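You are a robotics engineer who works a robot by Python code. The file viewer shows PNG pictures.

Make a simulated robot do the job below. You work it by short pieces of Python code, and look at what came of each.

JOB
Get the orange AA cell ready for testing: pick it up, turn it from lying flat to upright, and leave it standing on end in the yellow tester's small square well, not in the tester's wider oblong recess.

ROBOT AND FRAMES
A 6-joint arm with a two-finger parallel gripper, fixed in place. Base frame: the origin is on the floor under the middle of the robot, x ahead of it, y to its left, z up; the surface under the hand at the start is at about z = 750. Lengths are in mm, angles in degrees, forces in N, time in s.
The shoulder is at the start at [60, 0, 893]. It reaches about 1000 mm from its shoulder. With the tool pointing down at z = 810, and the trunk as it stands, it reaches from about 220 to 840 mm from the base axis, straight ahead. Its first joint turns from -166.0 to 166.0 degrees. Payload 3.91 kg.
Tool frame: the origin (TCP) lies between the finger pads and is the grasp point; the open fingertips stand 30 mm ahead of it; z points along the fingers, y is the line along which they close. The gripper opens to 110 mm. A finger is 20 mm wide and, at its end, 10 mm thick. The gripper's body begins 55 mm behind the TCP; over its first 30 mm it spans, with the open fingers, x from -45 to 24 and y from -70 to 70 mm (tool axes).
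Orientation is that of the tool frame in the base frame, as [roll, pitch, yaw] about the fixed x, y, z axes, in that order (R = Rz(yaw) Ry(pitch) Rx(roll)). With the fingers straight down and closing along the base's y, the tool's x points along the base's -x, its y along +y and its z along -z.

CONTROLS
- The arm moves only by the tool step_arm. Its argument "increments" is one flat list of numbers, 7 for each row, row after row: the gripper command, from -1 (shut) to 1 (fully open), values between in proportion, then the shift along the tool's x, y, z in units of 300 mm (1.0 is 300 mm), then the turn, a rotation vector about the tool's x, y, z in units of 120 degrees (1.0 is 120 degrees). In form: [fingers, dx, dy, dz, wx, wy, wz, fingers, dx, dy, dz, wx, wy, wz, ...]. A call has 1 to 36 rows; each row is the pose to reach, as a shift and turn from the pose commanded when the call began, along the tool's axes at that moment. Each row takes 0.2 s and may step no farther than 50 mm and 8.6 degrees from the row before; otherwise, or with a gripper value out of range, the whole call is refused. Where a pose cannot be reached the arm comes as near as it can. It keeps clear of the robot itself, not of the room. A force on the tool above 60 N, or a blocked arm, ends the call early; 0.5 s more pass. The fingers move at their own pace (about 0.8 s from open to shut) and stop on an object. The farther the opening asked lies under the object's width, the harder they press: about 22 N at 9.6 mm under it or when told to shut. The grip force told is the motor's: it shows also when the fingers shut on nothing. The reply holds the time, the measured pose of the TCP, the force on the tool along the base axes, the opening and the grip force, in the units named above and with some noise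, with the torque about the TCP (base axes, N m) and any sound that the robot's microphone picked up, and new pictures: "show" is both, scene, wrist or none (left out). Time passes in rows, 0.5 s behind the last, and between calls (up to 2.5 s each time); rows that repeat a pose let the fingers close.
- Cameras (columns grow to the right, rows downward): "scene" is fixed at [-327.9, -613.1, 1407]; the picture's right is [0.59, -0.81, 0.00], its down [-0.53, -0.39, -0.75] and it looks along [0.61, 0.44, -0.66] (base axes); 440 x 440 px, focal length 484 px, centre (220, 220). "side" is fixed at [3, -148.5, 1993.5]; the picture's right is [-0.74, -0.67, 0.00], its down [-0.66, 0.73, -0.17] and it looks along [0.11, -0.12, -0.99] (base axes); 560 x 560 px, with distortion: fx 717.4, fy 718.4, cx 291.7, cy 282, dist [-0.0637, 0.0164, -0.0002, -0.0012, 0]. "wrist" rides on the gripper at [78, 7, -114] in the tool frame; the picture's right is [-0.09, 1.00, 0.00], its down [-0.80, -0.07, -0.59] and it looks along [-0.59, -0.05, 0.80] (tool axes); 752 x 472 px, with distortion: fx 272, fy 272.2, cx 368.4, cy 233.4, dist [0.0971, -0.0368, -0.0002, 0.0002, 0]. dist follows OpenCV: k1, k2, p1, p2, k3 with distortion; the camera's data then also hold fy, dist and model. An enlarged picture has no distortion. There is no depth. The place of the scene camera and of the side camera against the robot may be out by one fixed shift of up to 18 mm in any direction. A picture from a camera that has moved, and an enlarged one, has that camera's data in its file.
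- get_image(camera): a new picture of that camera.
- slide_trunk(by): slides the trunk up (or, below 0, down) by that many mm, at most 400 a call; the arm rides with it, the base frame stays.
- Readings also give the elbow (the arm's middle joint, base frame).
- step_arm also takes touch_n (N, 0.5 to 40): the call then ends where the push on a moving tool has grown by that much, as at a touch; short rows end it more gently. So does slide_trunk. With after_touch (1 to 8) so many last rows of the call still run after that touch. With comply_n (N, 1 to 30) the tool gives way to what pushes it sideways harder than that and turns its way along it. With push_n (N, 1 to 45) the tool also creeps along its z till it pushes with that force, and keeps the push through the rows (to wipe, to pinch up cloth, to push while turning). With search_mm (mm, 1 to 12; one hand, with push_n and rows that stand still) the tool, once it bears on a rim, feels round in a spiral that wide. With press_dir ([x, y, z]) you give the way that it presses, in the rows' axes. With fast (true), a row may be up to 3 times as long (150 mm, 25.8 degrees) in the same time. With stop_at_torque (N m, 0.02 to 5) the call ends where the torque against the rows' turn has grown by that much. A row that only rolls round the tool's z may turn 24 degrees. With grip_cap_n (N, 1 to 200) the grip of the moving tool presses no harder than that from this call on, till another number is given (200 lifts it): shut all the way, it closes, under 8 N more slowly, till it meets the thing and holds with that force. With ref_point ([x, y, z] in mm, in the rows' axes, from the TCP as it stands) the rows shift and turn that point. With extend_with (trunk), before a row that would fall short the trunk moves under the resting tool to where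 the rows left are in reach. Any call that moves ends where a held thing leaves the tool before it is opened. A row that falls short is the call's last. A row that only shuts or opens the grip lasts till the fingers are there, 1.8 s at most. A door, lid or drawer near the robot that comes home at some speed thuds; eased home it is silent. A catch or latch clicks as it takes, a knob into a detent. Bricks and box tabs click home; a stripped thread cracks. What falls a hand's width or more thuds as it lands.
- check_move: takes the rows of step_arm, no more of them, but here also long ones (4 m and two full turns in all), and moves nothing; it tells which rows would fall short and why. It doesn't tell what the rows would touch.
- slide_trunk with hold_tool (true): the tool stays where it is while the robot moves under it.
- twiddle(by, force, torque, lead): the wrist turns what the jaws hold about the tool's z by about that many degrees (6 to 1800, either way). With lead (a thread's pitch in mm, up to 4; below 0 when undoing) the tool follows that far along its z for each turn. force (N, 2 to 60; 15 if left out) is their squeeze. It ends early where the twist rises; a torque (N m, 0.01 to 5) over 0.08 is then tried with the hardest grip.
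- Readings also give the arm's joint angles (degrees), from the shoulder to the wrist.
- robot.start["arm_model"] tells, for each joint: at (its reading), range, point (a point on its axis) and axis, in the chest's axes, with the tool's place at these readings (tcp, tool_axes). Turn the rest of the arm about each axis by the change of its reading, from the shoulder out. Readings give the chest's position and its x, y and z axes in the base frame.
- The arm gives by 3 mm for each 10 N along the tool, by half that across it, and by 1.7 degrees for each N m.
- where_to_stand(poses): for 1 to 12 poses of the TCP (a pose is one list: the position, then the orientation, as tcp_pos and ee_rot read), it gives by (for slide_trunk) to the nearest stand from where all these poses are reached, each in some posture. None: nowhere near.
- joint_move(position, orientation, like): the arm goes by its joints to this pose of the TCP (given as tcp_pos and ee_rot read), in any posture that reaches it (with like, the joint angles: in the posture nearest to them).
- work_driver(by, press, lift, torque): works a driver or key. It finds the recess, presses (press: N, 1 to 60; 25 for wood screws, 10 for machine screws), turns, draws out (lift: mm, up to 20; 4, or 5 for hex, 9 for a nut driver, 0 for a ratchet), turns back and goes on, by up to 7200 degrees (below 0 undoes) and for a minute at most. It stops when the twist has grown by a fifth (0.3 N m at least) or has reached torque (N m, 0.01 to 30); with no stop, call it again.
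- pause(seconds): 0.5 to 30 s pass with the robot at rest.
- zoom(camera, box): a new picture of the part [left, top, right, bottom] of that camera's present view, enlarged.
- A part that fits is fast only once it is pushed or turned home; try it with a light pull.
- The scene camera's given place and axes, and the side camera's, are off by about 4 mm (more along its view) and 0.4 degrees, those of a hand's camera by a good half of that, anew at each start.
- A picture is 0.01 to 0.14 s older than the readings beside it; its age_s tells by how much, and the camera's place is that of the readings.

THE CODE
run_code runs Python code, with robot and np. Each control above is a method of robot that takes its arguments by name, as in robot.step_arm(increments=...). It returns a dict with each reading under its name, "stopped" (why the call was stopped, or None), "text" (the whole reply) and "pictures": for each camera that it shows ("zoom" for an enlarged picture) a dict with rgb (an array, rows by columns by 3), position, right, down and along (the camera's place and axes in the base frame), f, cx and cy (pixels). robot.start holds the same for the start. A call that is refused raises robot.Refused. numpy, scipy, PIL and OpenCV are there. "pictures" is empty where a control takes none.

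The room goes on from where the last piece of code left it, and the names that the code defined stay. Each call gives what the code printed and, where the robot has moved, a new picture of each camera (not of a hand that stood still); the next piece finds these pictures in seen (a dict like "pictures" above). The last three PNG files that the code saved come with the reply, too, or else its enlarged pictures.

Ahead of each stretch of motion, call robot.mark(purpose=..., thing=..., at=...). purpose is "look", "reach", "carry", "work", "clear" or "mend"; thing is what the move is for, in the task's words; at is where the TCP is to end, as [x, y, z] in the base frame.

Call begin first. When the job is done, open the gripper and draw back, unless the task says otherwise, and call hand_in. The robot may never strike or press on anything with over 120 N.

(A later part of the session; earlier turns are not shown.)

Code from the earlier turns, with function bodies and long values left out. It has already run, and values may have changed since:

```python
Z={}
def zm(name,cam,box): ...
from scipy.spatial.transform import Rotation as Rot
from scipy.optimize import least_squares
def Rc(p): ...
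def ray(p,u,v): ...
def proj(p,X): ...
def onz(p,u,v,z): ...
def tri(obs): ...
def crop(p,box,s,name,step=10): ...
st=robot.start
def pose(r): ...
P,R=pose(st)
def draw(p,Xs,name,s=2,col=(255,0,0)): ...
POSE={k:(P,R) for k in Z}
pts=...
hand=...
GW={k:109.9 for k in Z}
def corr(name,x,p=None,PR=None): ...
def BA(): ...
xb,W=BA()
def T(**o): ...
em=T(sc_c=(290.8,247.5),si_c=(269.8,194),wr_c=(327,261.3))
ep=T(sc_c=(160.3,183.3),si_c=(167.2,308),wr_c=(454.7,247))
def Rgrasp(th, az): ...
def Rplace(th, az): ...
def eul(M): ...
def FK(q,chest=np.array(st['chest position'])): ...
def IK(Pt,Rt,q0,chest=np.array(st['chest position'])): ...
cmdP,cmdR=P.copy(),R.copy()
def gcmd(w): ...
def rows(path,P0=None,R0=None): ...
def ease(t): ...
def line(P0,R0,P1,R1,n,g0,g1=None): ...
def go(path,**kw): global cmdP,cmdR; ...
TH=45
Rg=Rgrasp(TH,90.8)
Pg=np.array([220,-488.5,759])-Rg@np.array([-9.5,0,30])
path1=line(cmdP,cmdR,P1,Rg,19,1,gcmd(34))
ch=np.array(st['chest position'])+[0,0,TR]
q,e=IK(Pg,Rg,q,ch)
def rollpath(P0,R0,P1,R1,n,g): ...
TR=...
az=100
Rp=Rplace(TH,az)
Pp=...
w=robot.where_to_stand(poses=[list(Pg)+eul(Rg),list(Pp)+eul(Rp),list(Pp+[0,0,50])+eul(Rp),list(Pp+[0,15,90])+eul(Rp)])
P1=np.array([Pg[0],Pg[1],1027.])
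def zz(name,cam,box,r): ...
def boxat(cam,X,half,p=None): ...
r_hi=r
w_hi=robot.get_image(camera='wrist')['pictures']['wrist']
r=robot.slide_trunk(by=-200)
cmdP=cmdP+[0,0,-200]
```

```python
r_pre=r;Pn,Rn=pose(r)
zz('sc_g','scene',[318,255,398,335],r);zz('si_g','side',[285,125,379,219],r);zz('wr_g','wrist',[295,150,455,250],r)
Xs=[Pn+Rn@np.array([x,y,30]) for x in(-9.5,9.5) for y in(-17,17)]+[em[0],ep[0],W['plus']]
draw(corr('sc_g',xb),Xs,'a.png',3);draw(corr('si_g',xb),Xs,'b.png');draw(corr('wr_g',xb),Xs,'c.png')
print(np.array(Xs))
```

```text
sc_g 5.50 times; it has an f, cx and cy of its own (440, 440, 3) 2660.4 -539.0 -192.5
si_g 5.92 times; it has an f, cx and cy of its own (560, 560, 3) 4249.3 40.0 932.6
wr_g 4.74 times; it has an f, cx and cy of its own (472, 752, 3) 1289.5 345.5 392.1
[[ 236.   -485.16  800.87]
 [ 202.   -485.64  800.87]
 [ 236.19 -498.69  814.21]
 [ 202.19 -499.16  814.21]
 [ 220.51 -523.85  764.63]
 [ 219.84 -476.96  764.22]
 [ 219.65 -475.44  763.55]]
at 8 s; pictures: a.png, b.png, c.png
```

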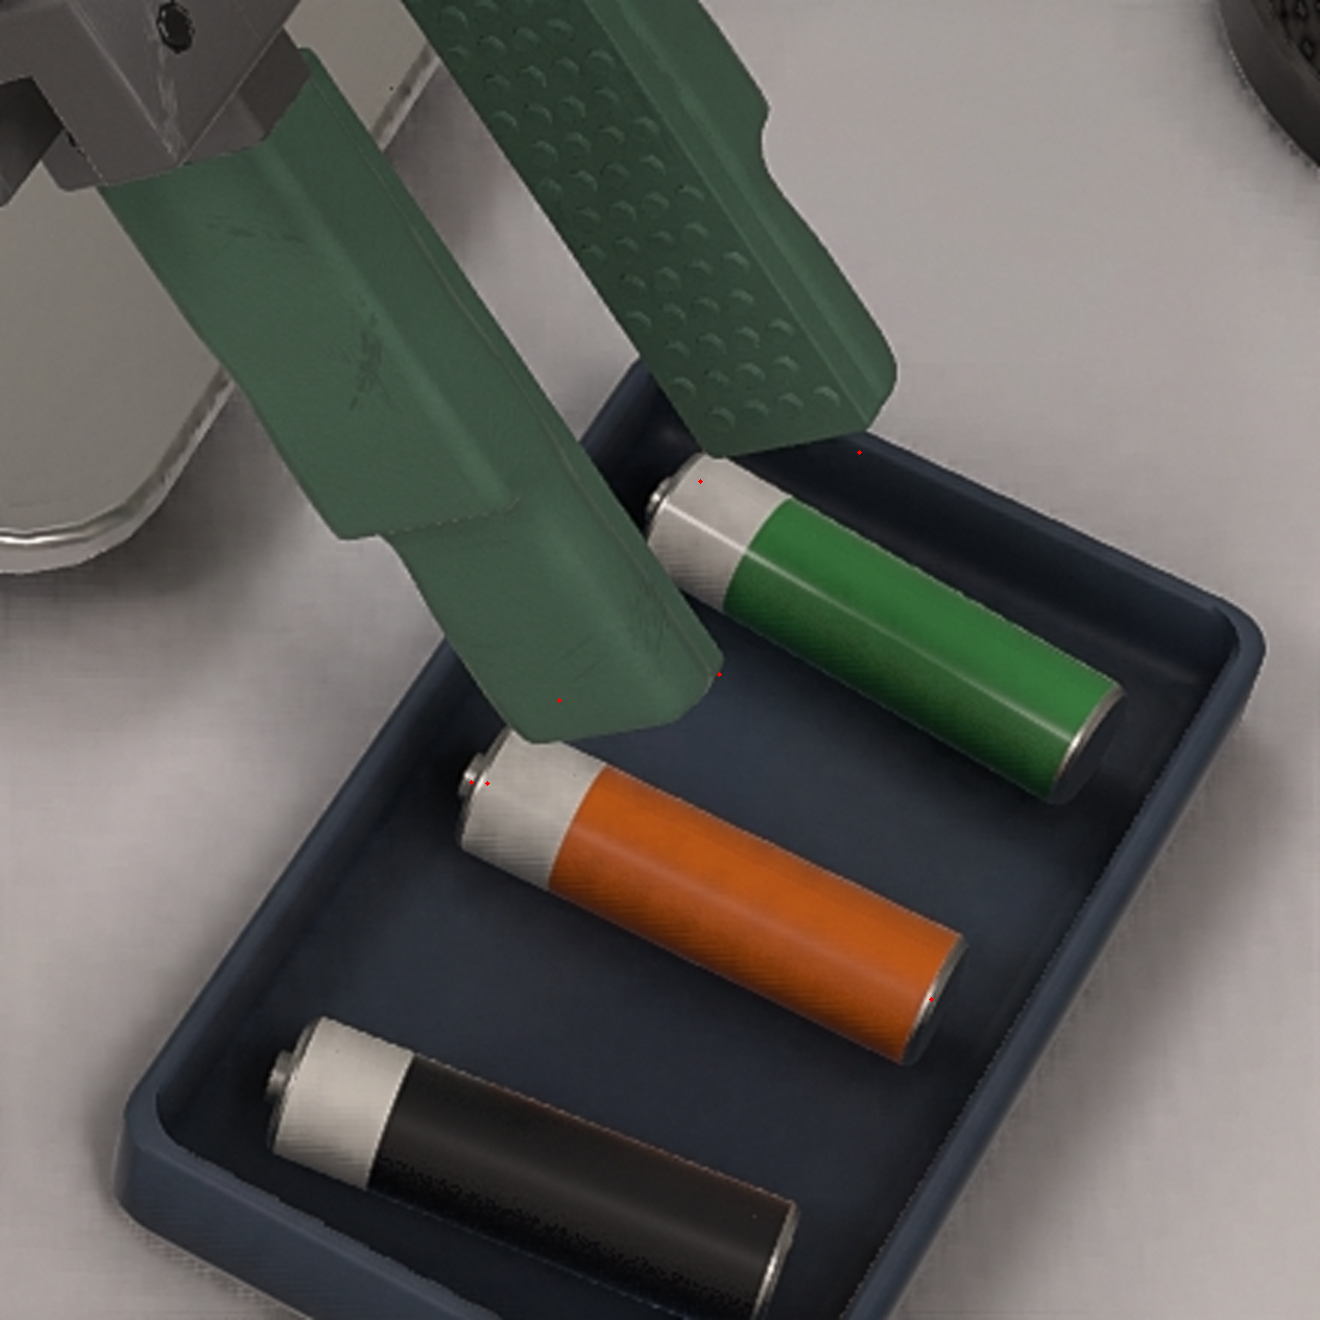

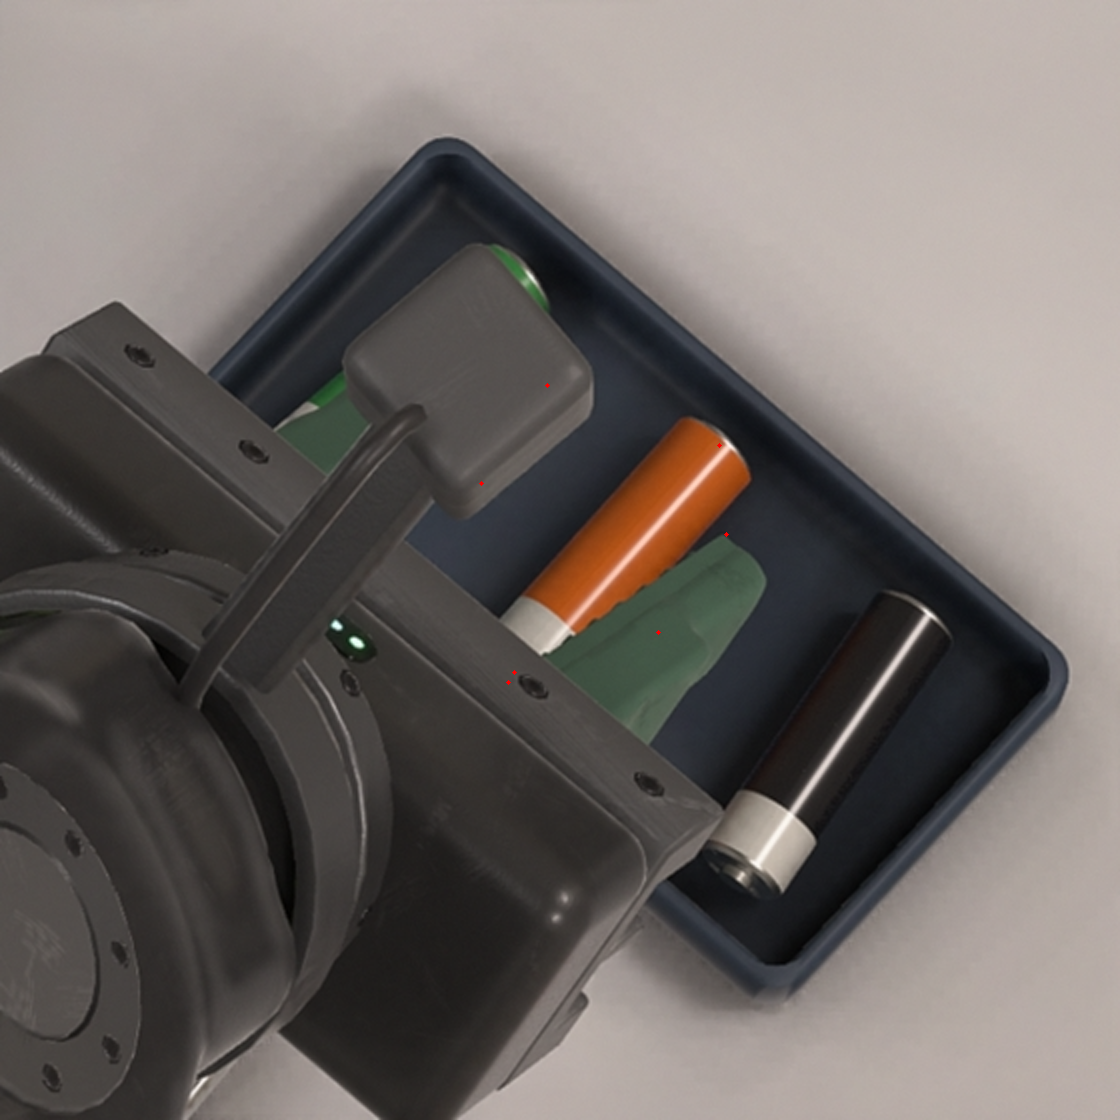

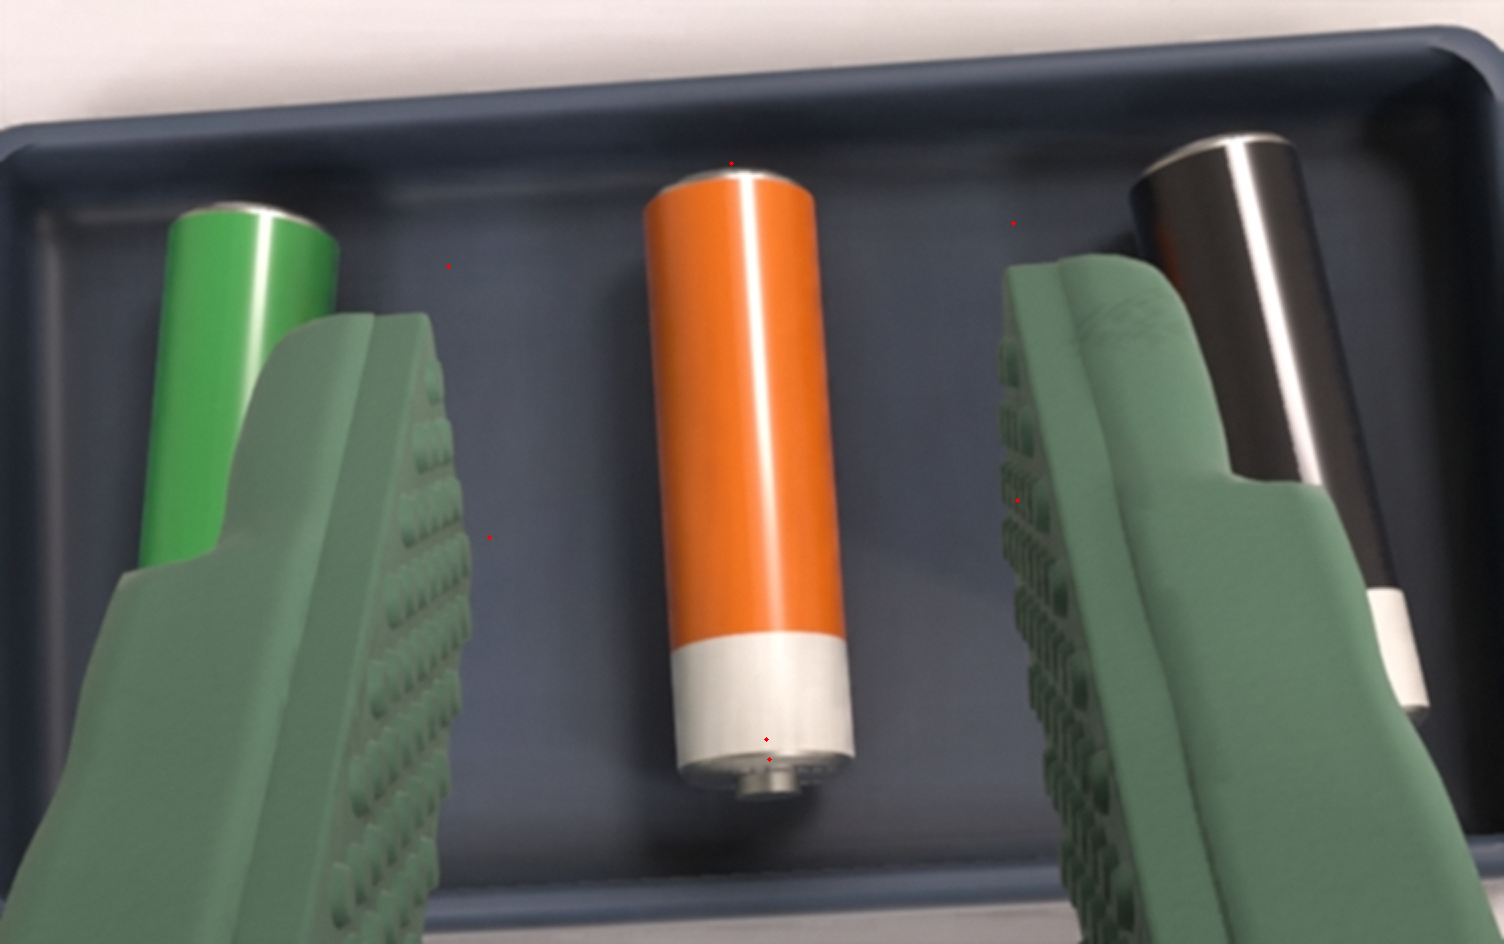

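```python
for nm,p,rr in (('start',st['pictures']['wrist'],st),('wr_c',Z['wr_c'],st),('wr_t',Z['wr_t'],st),('wr_fl',Z['wr_fl'],st),('wr_fr',Z['wr_fr'],st),('wr_s',Z['wr_s'],st),('hi',w_hi,r_hi),('g',Z['wr_g'],r_pre),('seen',seen['wrist'],r_pre)):
    Pp_,Rr_=pose(rr);print(nm,p['position'],Rr_.T@(p['position']-Pp_),Rot.from_matrix(Rr_.T@Rc(p)).as_euler('xyz',degrees=True), FK(rr['joint angles'],np.array(rr['chest position']))[0])
g=robot.get_image(camera='wrist');print(g.keys(),g['text'])
```

```text
start [ 116.4 -345.1 1167.9] [  77.8     8.   -113.61] [-36.46   0.23  95.05] [ 194.01 -351.12 1055.32]
wr_c [ 116.4 -345.1 1167.9] [  77.8     8.   -113.61] [-36.46   0.23  95.05] [ 194.01 -351.12 1055.32]
wr_t [ 116.4 -345.1 1167.9] [  77.8     8.   -113.61] [-36.46   0.23  95.05] [ 194.01 -351.12 1055.32]
wr_fl [ 116.4 -345.1 1167.9] [  77.8     8.   -113.61] [-36.46   0.23  95.05] [ 194.01 -351.12 1055.32]
wr_fr [ 116.4 -345.1 1167.9] [  77.8     8.   -113.61] [-36.46   0.23  95.05] [ 194.01 -351.12 1055.32]
wr_s [ 116.4 -345.1 1167.9] [  77.8     8.   -113.61] [-36.46   0.23  95.05] [ 194.01 -351.12 1055.32]
hi [ 210.9 -446.7 1162.9] [  77.9     8.16 -113.91] [-36.32  -0.1   95.09] [ 219.69 -470.89 1028.89]
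g [ 211.  -445.   961.2] [  74.24    7.43 -112.6 ] [-36.43  -0.07  94.94] [ 218.22 -470.85  828.65]
seen [ 211.  -445.   961.2] [  74.24    7.43 -112.6 ] [-36.43  -0.07  94.94] [ 218.22 -470.85  828.65]
dict_keys(['stopped', 'text', 'taken', 'pictures']) taken
at 8 s; pictures: none, as the robot has not moved
```

```python
camT=np.array([77.85,8.08,-113.76]);camR=Rot.from_euler('xyz',[-36.4,0.03,95.03],degrees=True).as_matrix()
def tcp_from_cam(p):
    M=Rot.from_matrix(Rc(p)@camR.T).as_matrix();return p['position']-M@camT,M
P0c=tcp_from_cam(Z['wr_c']);Pgc=tcp_from_cam(Z['wr_g']);print(P0c[0],eul(P0c[1]),Pgc[0],eul(Pgc[1]))
for k in Z: POSE[k]=Pgc if k.endswith('_g') else P0c
hand+=[('wr_g','tip',1,-1,(214.5,156.5)),('wr_g','tip',1,1,(502.5,133)),
 ('sc_g','tip',-1,-1,(714/3,460/3)),('sc_g','tip',1,-1,(868/3,430/3)),('sc_g','tip',1,1,(725/3,657/3)),('sc_g','s2',0,1,(175/3,27/3)),
 ('si_g','tip',1,1,(363.5,268)),('si_g','s2',0,-1,(69.7,177.7)),('si_g','s1',0,-1,(127,225.7)),('si_g','s1',0,1,(266.7,343)),('si_g','s2',0,1,(324.5,391.7))]
pts['plus']['wr_g']=(384.5,396)
pts['em']=dict(sc_c=(290.8,247.5),si_c=(269.8,194),wr_c=(327,261.3),wr_g=(364.5,101),sc_g=(935/3,1000/3),si_g=(360,223.5))
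pts['eb']=dict(sc_c=(186.2,196),si_c=(189,283.7),wr_c=(427.3,250.2),wr_g=(379.5,323.5),sc_g=(578/3,828/3))
pts['ep']=dict(sc_c=(160.3,183.3),si_c=(167.2,308),wr_c=(454.7,247),wr_g=(383,381))
xb,W=BA()
for k,v in W.items(): print(k,v)
C={k:corr(k,xb) for k in Z}
print('dia',np.linalg.norm(onz(C['wr_g'],335.5,327,W['eb'][2])-onz(C['wr_g'],423,320,W['eb'][2])))
ax=W['ep']-W['em'];print(np.linalg.norm(ax),np.degrees(np.arctan2(ax[1],ax[0])))
print('corner now',Pgc[0]+Pgc[1]@[-9.5,0,30])
```

```text
[ 194.4  -353.01 1054.23] [np.float64(179.90368970567943), np.float64(0.07720178430008671), np.float64(179.9828397761224)] [ 219.49 -469.27  825.53] [np.float64(-179.99237547794652), np.float64(-44.58256151502555), np.float64(-89.07278594373265)]
cost 45.21120574352824 218 max 4.202069576089798
[[  4.21   4.11  -3.73]
 [ -0.09   3.06  -0.81]
 [ -0.33  -0.06   0.05]
 [  0.52  -2.11   0.4 ]
 [ -0.24  -0.05  -0.01]
 [ -2.93  -0.09   0.15]
 [  0.3   -0.19  -0.09]
 [  9.62  31.87  22.77]
 [-61.29  24.89  45.32]]
tc_far_well [ 131.1  -255.91  776.77]
tc_near_well [  12.58 -255.39  778.27]
tc_far_mid [ 130.96 -305.52  776.38]
well_a [  98.14 -272.19  776.97]
well_b [ 114.56 -272.16  777.31]
well_c [ 114.47 -289.22  778.05]
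well_d [  98.06 -289.34  776.89]
seam1 [ 114.83 -256.03  776.92]
disp1 [ 121.13 -324.65  777.89]
disp2 [ 120.95 -350.52  776.9 ]
disp3 [  51.62 -349.79  777.63]
plus [ 219.51 -475.05  756.9 ]
plusB [ 173.83 -475.87  757.96]
T [ 231.03 -238.25  766.96]
pencil [ 411.26 -222.71  750.5 ]
pad [ 434.39 -325.42  755.78]
sd1 [ 316.12 -221.44  763.56]
sd2 [ 316.7  -245.35  764.62]
sd3 [ 256.81 -248.52  765.74]
sd4 [ 255.86 -224.85  765.08]
em [ 220.33 -524.18  757.68]
eb [ 219.71 -486.6   757.81]
ep [ 219.65 -477.01  757.64]
dia 14.109837061149552
47.17467031761739 90.83130793608521
corner now [ 219.72 -483.56  797.5 ]
at 8 s; pictures: none, as the robot has not moved
```

```python
GRP={k:('g' if k.endswith('_g') else '0') for k in Z}
level=[['tc_far_well','tc_near_well','tc_far_mid','well_a','well_b','well_c','well_d','seam1'],['disp1','disp2','disp3'],['plus','plusB','em','eb','ep'],['sd1','sd2','sd3','sd4']]
def BA2(verbose=True):
    names=list(pts);G=sorted(set(GRP.values()));n0=27+6*len(G)
    X0=np.concatenate([tri([(Z[c],*uv) for c,uv in pts[k].items()])[0] for k in names])
    x0=np.concatenate([xb[:21],[9.5,30,22,-62,25,46],np.zeros(6*len(G)),X0])
    def state(x):
        H={};C={}
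        for k in Z:
            j=27+6*G.index(GRP[k]);Pp,Rr=POSE[k];H[k]=(Pp+x[j:j+3],Rot.from_rotvec(np.radians(x[j+3:j+6])).as_matrix()@Rr)
            p=dict(Z[k])
            if k.startswith('wr'):
                p['position']=H[k][0]+H[k][1]@camT;p['right'],p['down'],p['along']=(H[k][1]@camR).T
            C[k]=corr(k,x,p)
        return H,C
    def res(x):
        H,C=state(x);r=[];Wp={k:x[n0+3*i:n0+3+3*i] for i,k in enumerate(names)}
        for k in names:
            for c,uv in pts[k].items(): r+=list((proj(C[c],Wp[k])-uv)/.8)
        w,tz,sx,sz,y1,y2=x[21:27]
        for c,kind,a,b,uv in hand:
            q={'tip':[a*w,b*(GW[c]/2+.2),tz],'s1':[sx,b*y1,sz],'s2':[sx,b*y2,sz]}[kind]
            r+=list((proj(C[c],H[c][0]+H[c][1]@q)-uv)/1.2)
        for L in level:
            zs=np.array([Wp[k][2] for k in L]);r+=list((zs-zs.mean())/.15)
        r+=list(x[0:3]/9)+list(x[3:6]/3)+list(x[6:9]/.3)+list(x[9:12]/3)+list(x[12:15]/.3)+list(x[15:18]/2)+list(x[18:21]/.25)+[(tz-30)/.5]
        for j in range(len(G)): r+=list(x[27+6*j:30+6*j]/2)+list(x[30+6*j:33+6*j]/.3)
        return np.array(r)
    s=least_squares(res,x0,loss='soft_l1');x=s.x
    if verbose: print('cost',s.cost,len(s.fun),'max',np.abs(s.fun).max(),G); print(x[:n0].reshape(-1,3))
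    return (x,{k:x[n0+3*i:n0+3+3*i] for i,k in enumerate(names)},*state(x))
xb,W,H,C=BA2()
for k,v in W.items(): print(k,v)
print('dia',np.linalg.norm(onz(C['wr_g'],335.5,327,W['eb'][2])-onz(C['wr_g'],423,320,W['eb'][2])))
ax=W['ep']-W['em'];print(np.linalg.norm(ax),np.degrees(np.arctan2(ax[1],ax[0])))
print('hand',H['wr_g'][0],np.array(eul(H['wr_g'][1])),'corner now',H['wr_g'][0]+H['wr_g'][1]@[-xb[21],0,xb[22]])
```

```text
cost 34.90224186887198 250 max 3.4002099036458353 ['0', 'g']
[[  3.65   4.52  -8.47]
 [  1.44   3.02  -0.76]
 [ -0.03  -0.04  -0.18]
 [ -0.97  -2.03   0.06]
 [ -0.06  -0.11  -0.03]
 [ -2.96   0.29  -1.24]
 [  0.02  -0.19  -0.15]
 [  9.53  30.09  22.79]
 [-62.71  24.95  45.45]
 [ -0.37   0.23  -1.57]
 [ -0.01   0.02  -0.03]
 [  0.2   -0.44   2.42]
 [ -0.08   0.07  -0.11]]
tc_far_well [ 131.8  -256.72  779.51]
tc_near_well [  14.11 -256.2   779.54]
tc_far_mid [ 131.66 -305.99  779.49]
well_a [  99.05 -272.83  779.51]
well_b [ 115.41 -272.78  779.53]
well_c [ 115.3  -289.65  779.53]
well_d [  98.97 -289.89  779.5 ]
seam1 [ 115.65 -256.85  779.51]
disp1 [ 121.97 -324.9   780.06]
disp2 [ 121.74 -350.63  780.  ]
disp3 [  52.88 -350.03  780.02]
plus [ 219.58 -473.98  761.59]
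plusB [ 174.33 -475.08  761.62]
T [ 231.06 -239.04  770.19]
pencil [ 409.97 -223.46  754.93]
pad [ 432.87 -325.41  760.53]
sd1 [ 314.32 -223.07  769.11]
sd2 [ 315.55 -246.33  769.12]
sd3 [ 256.63 -249.27  769.12]
sd4 [ 255.35 -226.03  769.11]
em [ 220.47 -522.98  761.65]
eb [ 219.85 -485.61  761.64]
ep [ 219.75 -476.06  761.61]
dia 14.09159977818689
46.93242985641695 90.88114934664016
hand [ 219.69 -469.71  827.95] [179.91 -44.66 -89.11] corner now [ 219.86 -484.09  799.85]
at 8 s; pictures: none, as the robot has not moved
```

```python
cmdP=Pgc[0].copy()
tgt=cmdP+[0.1,-3.0,-43.5]
robot.mark(purpose="reach",thing="orange AA cell",at=[float(v) for v in tgt])
r=go([(cmdP+(tgt-cmdP)*i/9,cmdR,gcmd(34)) for i in range(1,10)],touch_n=4)
def shots(tag,r,scb,sib,wrb):
    zz('sc_'+tag,'scene',scb,r);zz('si_'+tag,'side',sib,r);zz('wr_'+tag,'wrist',wrb,r)
    pc=tcp_from_cam(Z['wr_'+tag]);print('tcp from cam',pc[0],np.array(eul(pc[1])))
    for c in ('sc_','si_','wr_'): POSE[c+tag]=pc;GRP[c+tag]=tag
    return pc
pc=shots('h',r,[318,255,398,335],[285,125,379,219],[295,130,455,250])
Xs=[pc[0]+[0.2,-.44,2.4]+pc[1]@np.array([x,y,30]) for x in(-9.5,9.5) for y in(-17.2,17.2)]
draw(corr('sc_h',xb),Xs,'a.png',3);draw(corr('si_h',xb),Xs,'b.png');draw(corr('wr_h',xb),[],'c.png')
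```

```text
t: 10.8
tcp_pos: [219.5, -474.0, 783.6]
ee_rot: [180.0, -44.6, -89.2]
wrist_force: [0.0, 0.9, 0.2]
ft_torque: [0.01, -0.03, -0.02]
grip_width: 34.1
grasp_force: 0.0
joint angles: [58.3, 14.4, 0.0, 108.2, -52.9, 26.9, -107.2]
elbow: [89.6, -50.0, 1121.9]
joints allow a turn about the tool's z of: [280.0, -60.0]
trunk travel left (down, up): [-108.0, 432.0]
chest position: [-0.8, -1.5, 693.9]
chest axes: [[1.0, 0.0, 0.0], [0.0, 1.0, 0.0009], [0.0, -0.0009, 1.0]]
sc_h 5.50 times; it has an f, cx and cy of its own (440, 440, 3) 2660.4 -539.0 -192.5
si_h 5.92 times; it has an f, cx and cy of its own (560, 560, 3) 4249.3 40.0 932.6
wr_h 3.98 times; it has an f, cx and cy of its own (472, 752, 3) 1082.2 350.3 405.4
tcp from cam [ 219.81 -474.33  782.77] [-179.84  -44.65  -89.28]
at 11 s; pictures: scene, wrist, side, a.png, b.png, c.png
```

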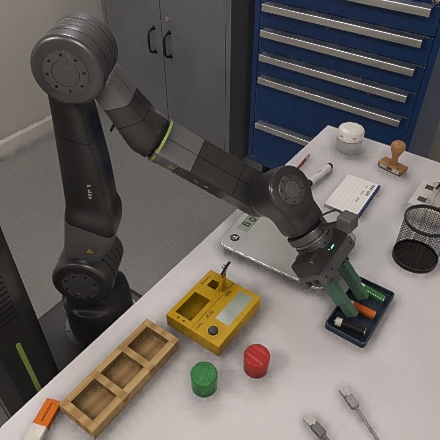

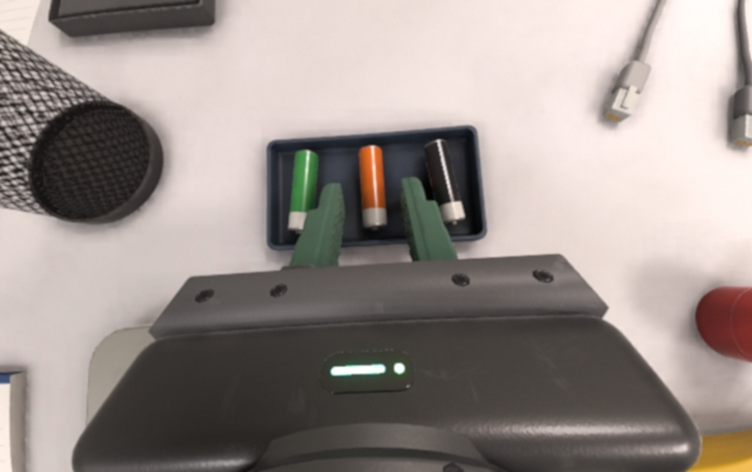

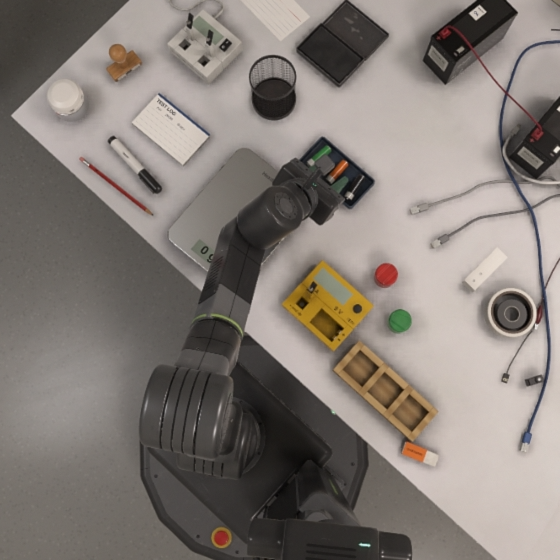

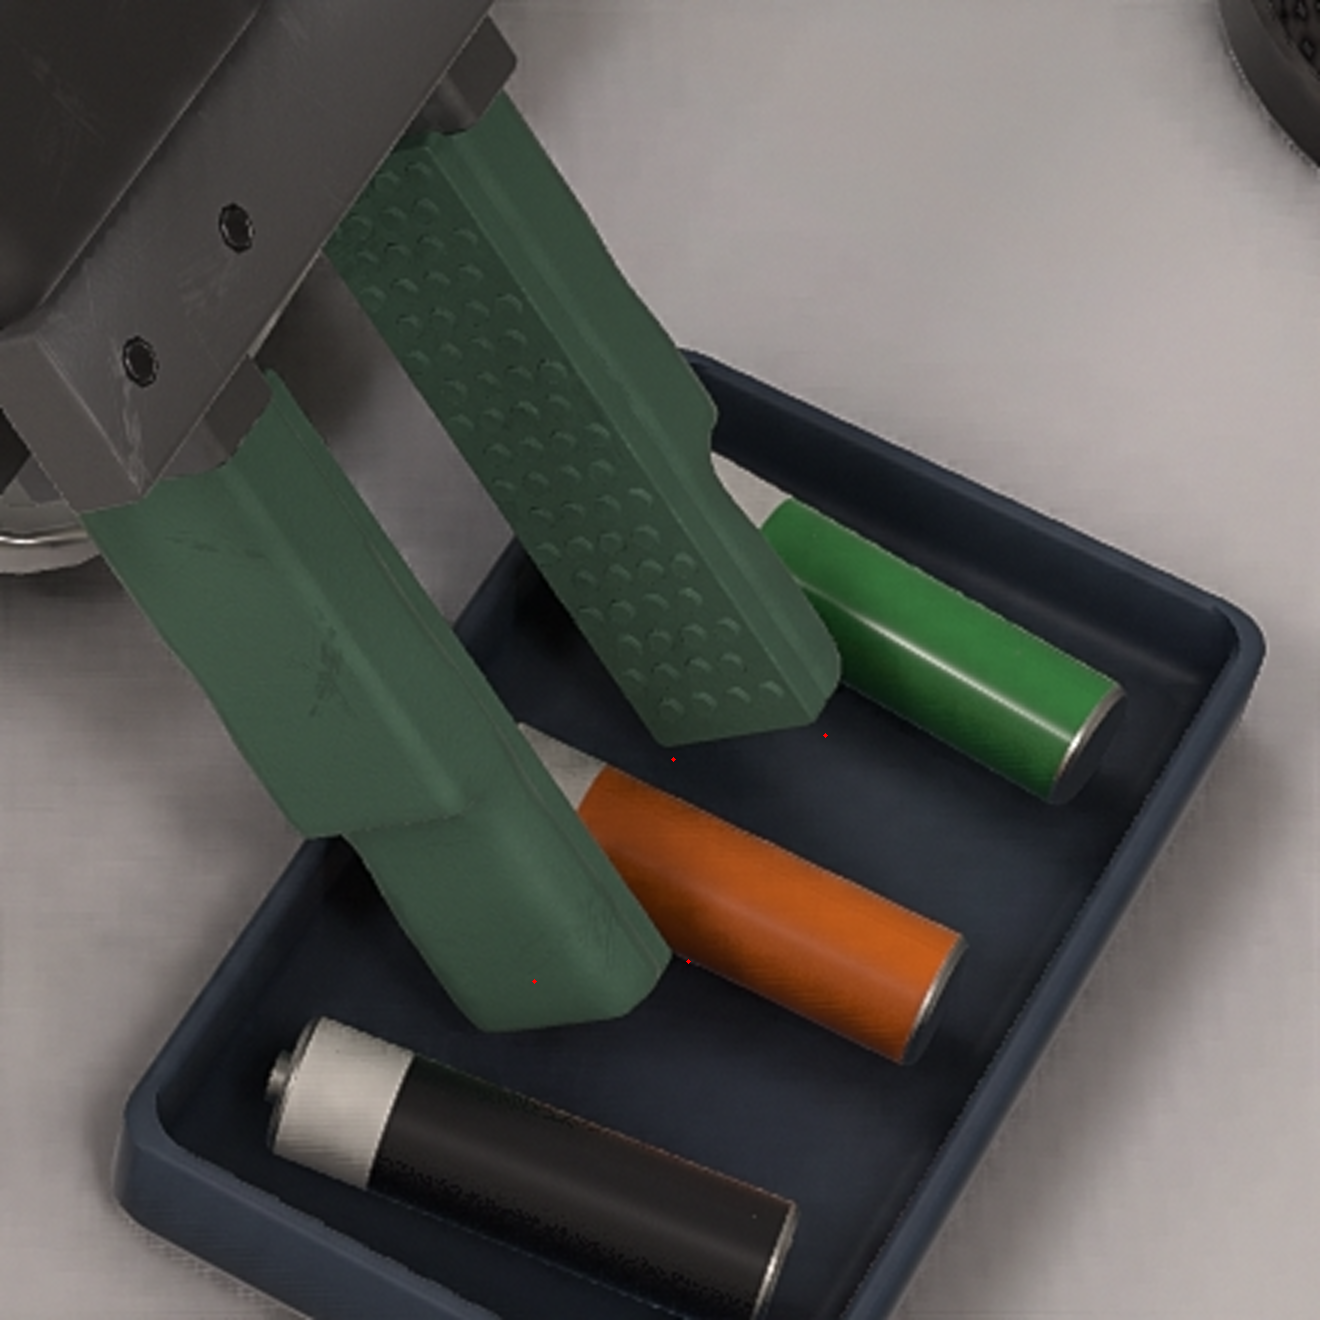

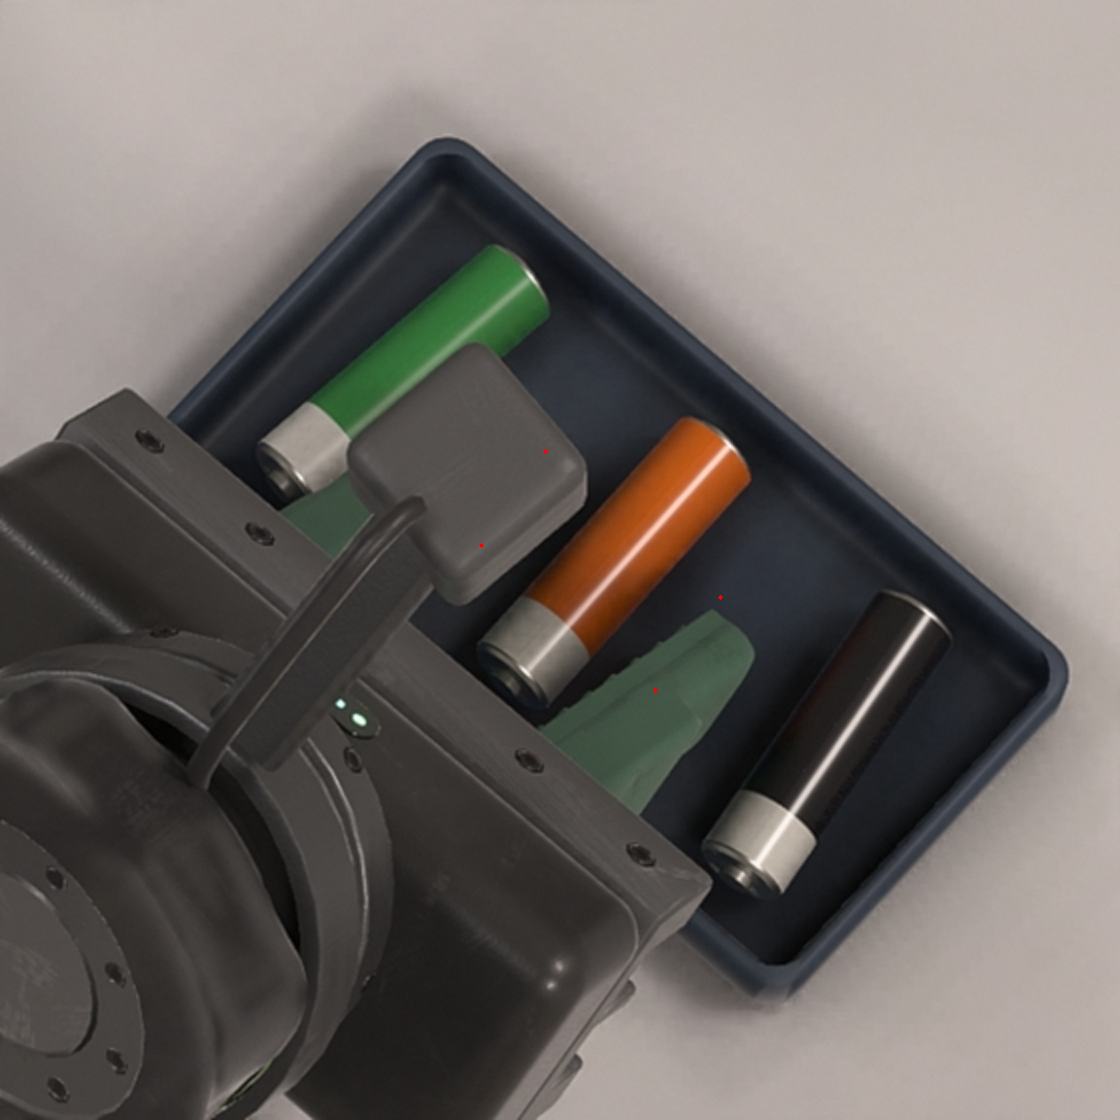

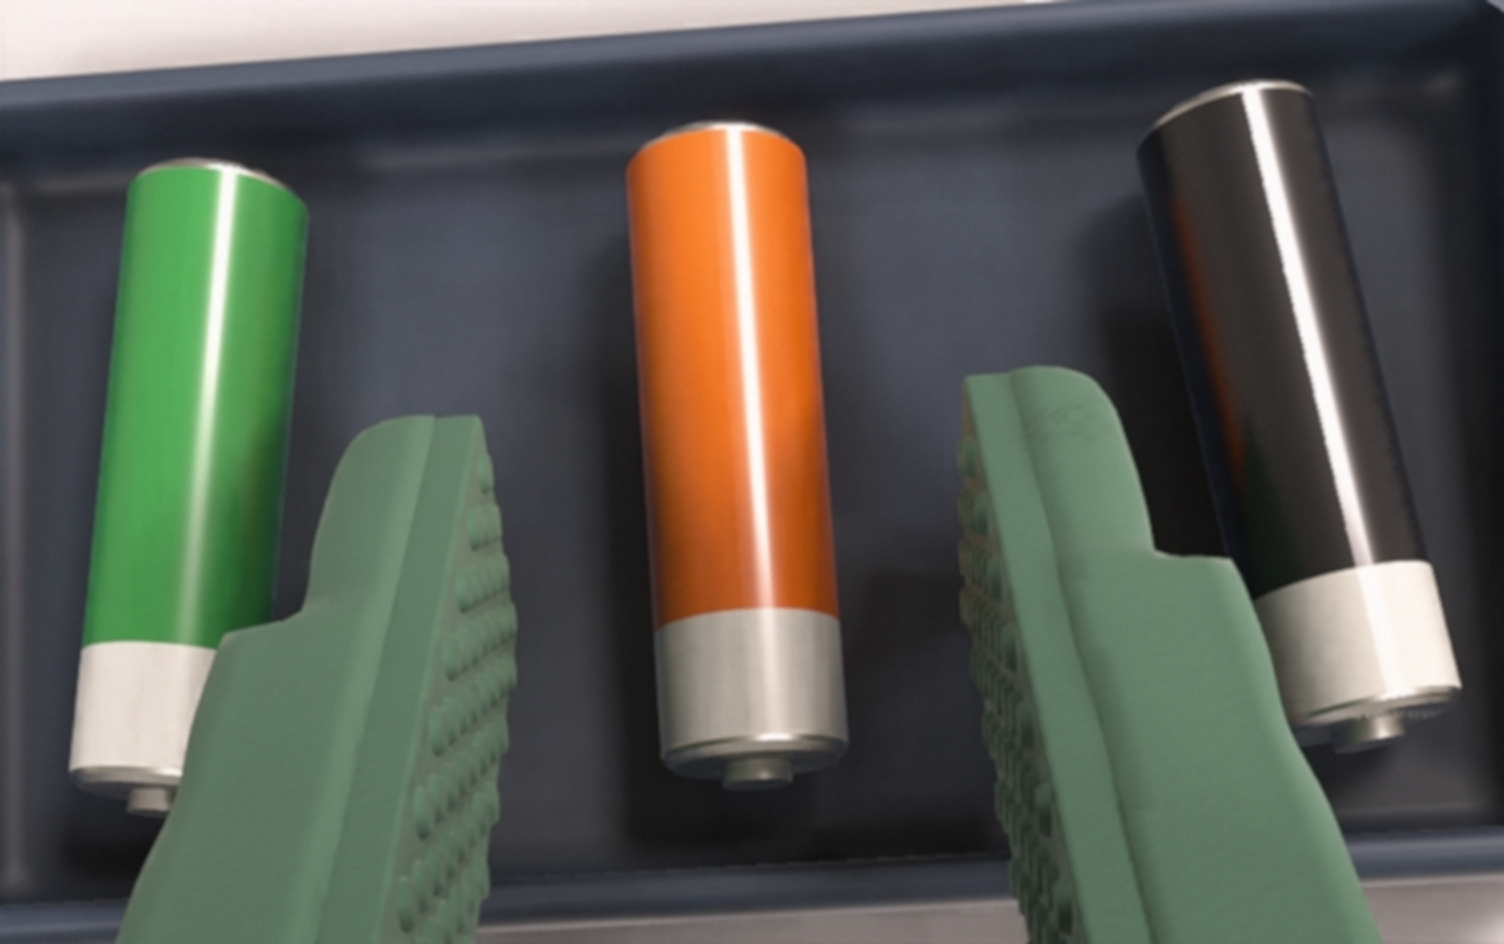

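```python
hand+=[('wr_h','tip',1,-1,(241,207.5)),('wr_h','tip',1,1,(482,187.7)),
 ('sc_h','tip',-1,-1,(663/3,749/3)),('sc_h','tip',1,-1,(816/3,722/3)),('sc_h','tip',1,1,(673/3,955/3)),('sc_h','s2',0,1,(140/3,361/3)),('sc_h','s1',0,1,(236/3,227/3)),
 ('si_h','tip',1,1,(356.5,304.5)),('si_h','s2',0,-1,(74.7,220.2)),('si_h','s1',0,-1,(130,266.7)),('si_h','s1',0,1,(264.5,380)),('si_h','s2',0,1,(320.5,427))]
pts['plus']['wr_h']=(379,388);pts['em']['wr_h']=(358,81);pts['eb']['wr_h']=(374,314);pts['ep']['wr_h']=(377.5,373)
xb,W,H,C=BA2()
for k in ('em','eb','ep','plus','well_a','well_b','well_c','well_d'): print(k,W[k])
Ph,Rh=H['wr_h'];print('hand',Ph,np.array(eul(Rh)),'corner now',Ph+Rh@[-xb[21],0,xb[22]], 'prev',H['wr_g'][0])
print('cell in tool',[Rh.T@(W[k]-Ph) for k in ('em','eb','ep')])
```

```text
cost 44.17843497107083 288 max 3.353775130128109 ['0', 'g', 'h']
[[  3.42   4.07 -10.31]
 [  1.98   3.31  -0.63]
 [ -0.04  -0.03  -0.19]
 [ -1.44  -2.27  -0.14]
 [ -0.04  -0.14  -0.04]
 [ -2.97   0.32  -1.14]
 [  0.02  -0.18  -0.15]
 [  9.51  30.07  22.79]
 [-62.71  24.91  45.39]
 [ -0.64  -0.27  -3.  ]
 [ -0.01  -0.    -0.02]
 [  0.05  -0.89   1.13]
 [ -0.09   0.03  -0.11]
 [  0.42   1.     1.17]
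 [ -0.02   0.13  -0.07]]
em [ 220.35 -523.36  760.4 ]
eb [ 219.72 -485.96  760.38]
ep [ 219.62 -476.6   760.37]
plus [ 219.48 -474.46  760.33]
well_a [  98.95 -273.4   778.25]
well_b [ 115.3  -273.35  778.28]
well_c [ 115.19 -290.2   778.27]
well_d [  98.87 -290.44  778.25]
hand [ 220.23 -473.33  783.95] [179.98 -44.67 -89.21] corner now [ 220.42 -487.7   755.87] prev [ 219.54 -470.15  826.66]
cell in tool [array([19.03,  0.55, 51.92]), array([-7.59,  0.68, 25.64]), array([-14.25,   0.65,  19.07])]
at 11 s; pictures: none, as the robot has not moved
```

```python
tgt=cmdP+[-0.4,0,-0.7]
robot.mark(purpose="reach",thing="orange AA cell",at=[219.3,-474.0,782.7])
r=go([(tgt,cmdR,gcmd(22)),(tgt,cmdR,gcmd(12)),(tgt,cmdR,-1),(tgt,cmdR,-1)])
pc=shots('i',r,[318,255,398,335],[285,125,379,219],[295,130,455,250])
draw(Z['sc_i'],[],'a.png',2);draw(Z['wr_i'],[],'c.png')
```

```text
t: 12.4
tcp_pos: [217.7, -474.3, 783.9]
ee_rot: [-179.7, -44.7, -89.4]
wrist_force: [-0.5, -0.3, 0.6]
mean force: [-0.19, -0.24, -0.27]
ft_torque: [0.03, 0.01, 0.01]
grip_width: 12.6
grasp_force: 20.1
joint angles: [58.5, 14.4, 0.0, 108.4, -53.1, 26.5, -107.1]
elbow: [89.6, -50.0, 1121.9]
joints allow a turn about the tool's z of: [280.0, -60.0]
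trunk travel left (down, up): [-108.0, 432.0]
chest position: [-0.8, -1.6, 693.9]
chest axes: [[1.0, 0.0, 0.0001], [0.0, 1.0, 0.0009], [-0.0001, -0.0009, 1.0]]
sc_i 5.50 times; it has an f, cx and cy of its own (440, 440, 3) 2660.4 -539.0 -192.5
si_i 5.92 times; it has an f, cx and cy of its own (560, 560, 3) 4249.3 40.0 932.6
wr_i 3.98 times; it has an f, cx and cy of its own (472, 752, 3) 1082.2 350.3 405.4
tcp from cam [ 218.64 -473.49  782.18] [-179.55  -44.59  -89.4 ]
at 12 s; pictures: scene, wrist, side, a.png, c.png
```

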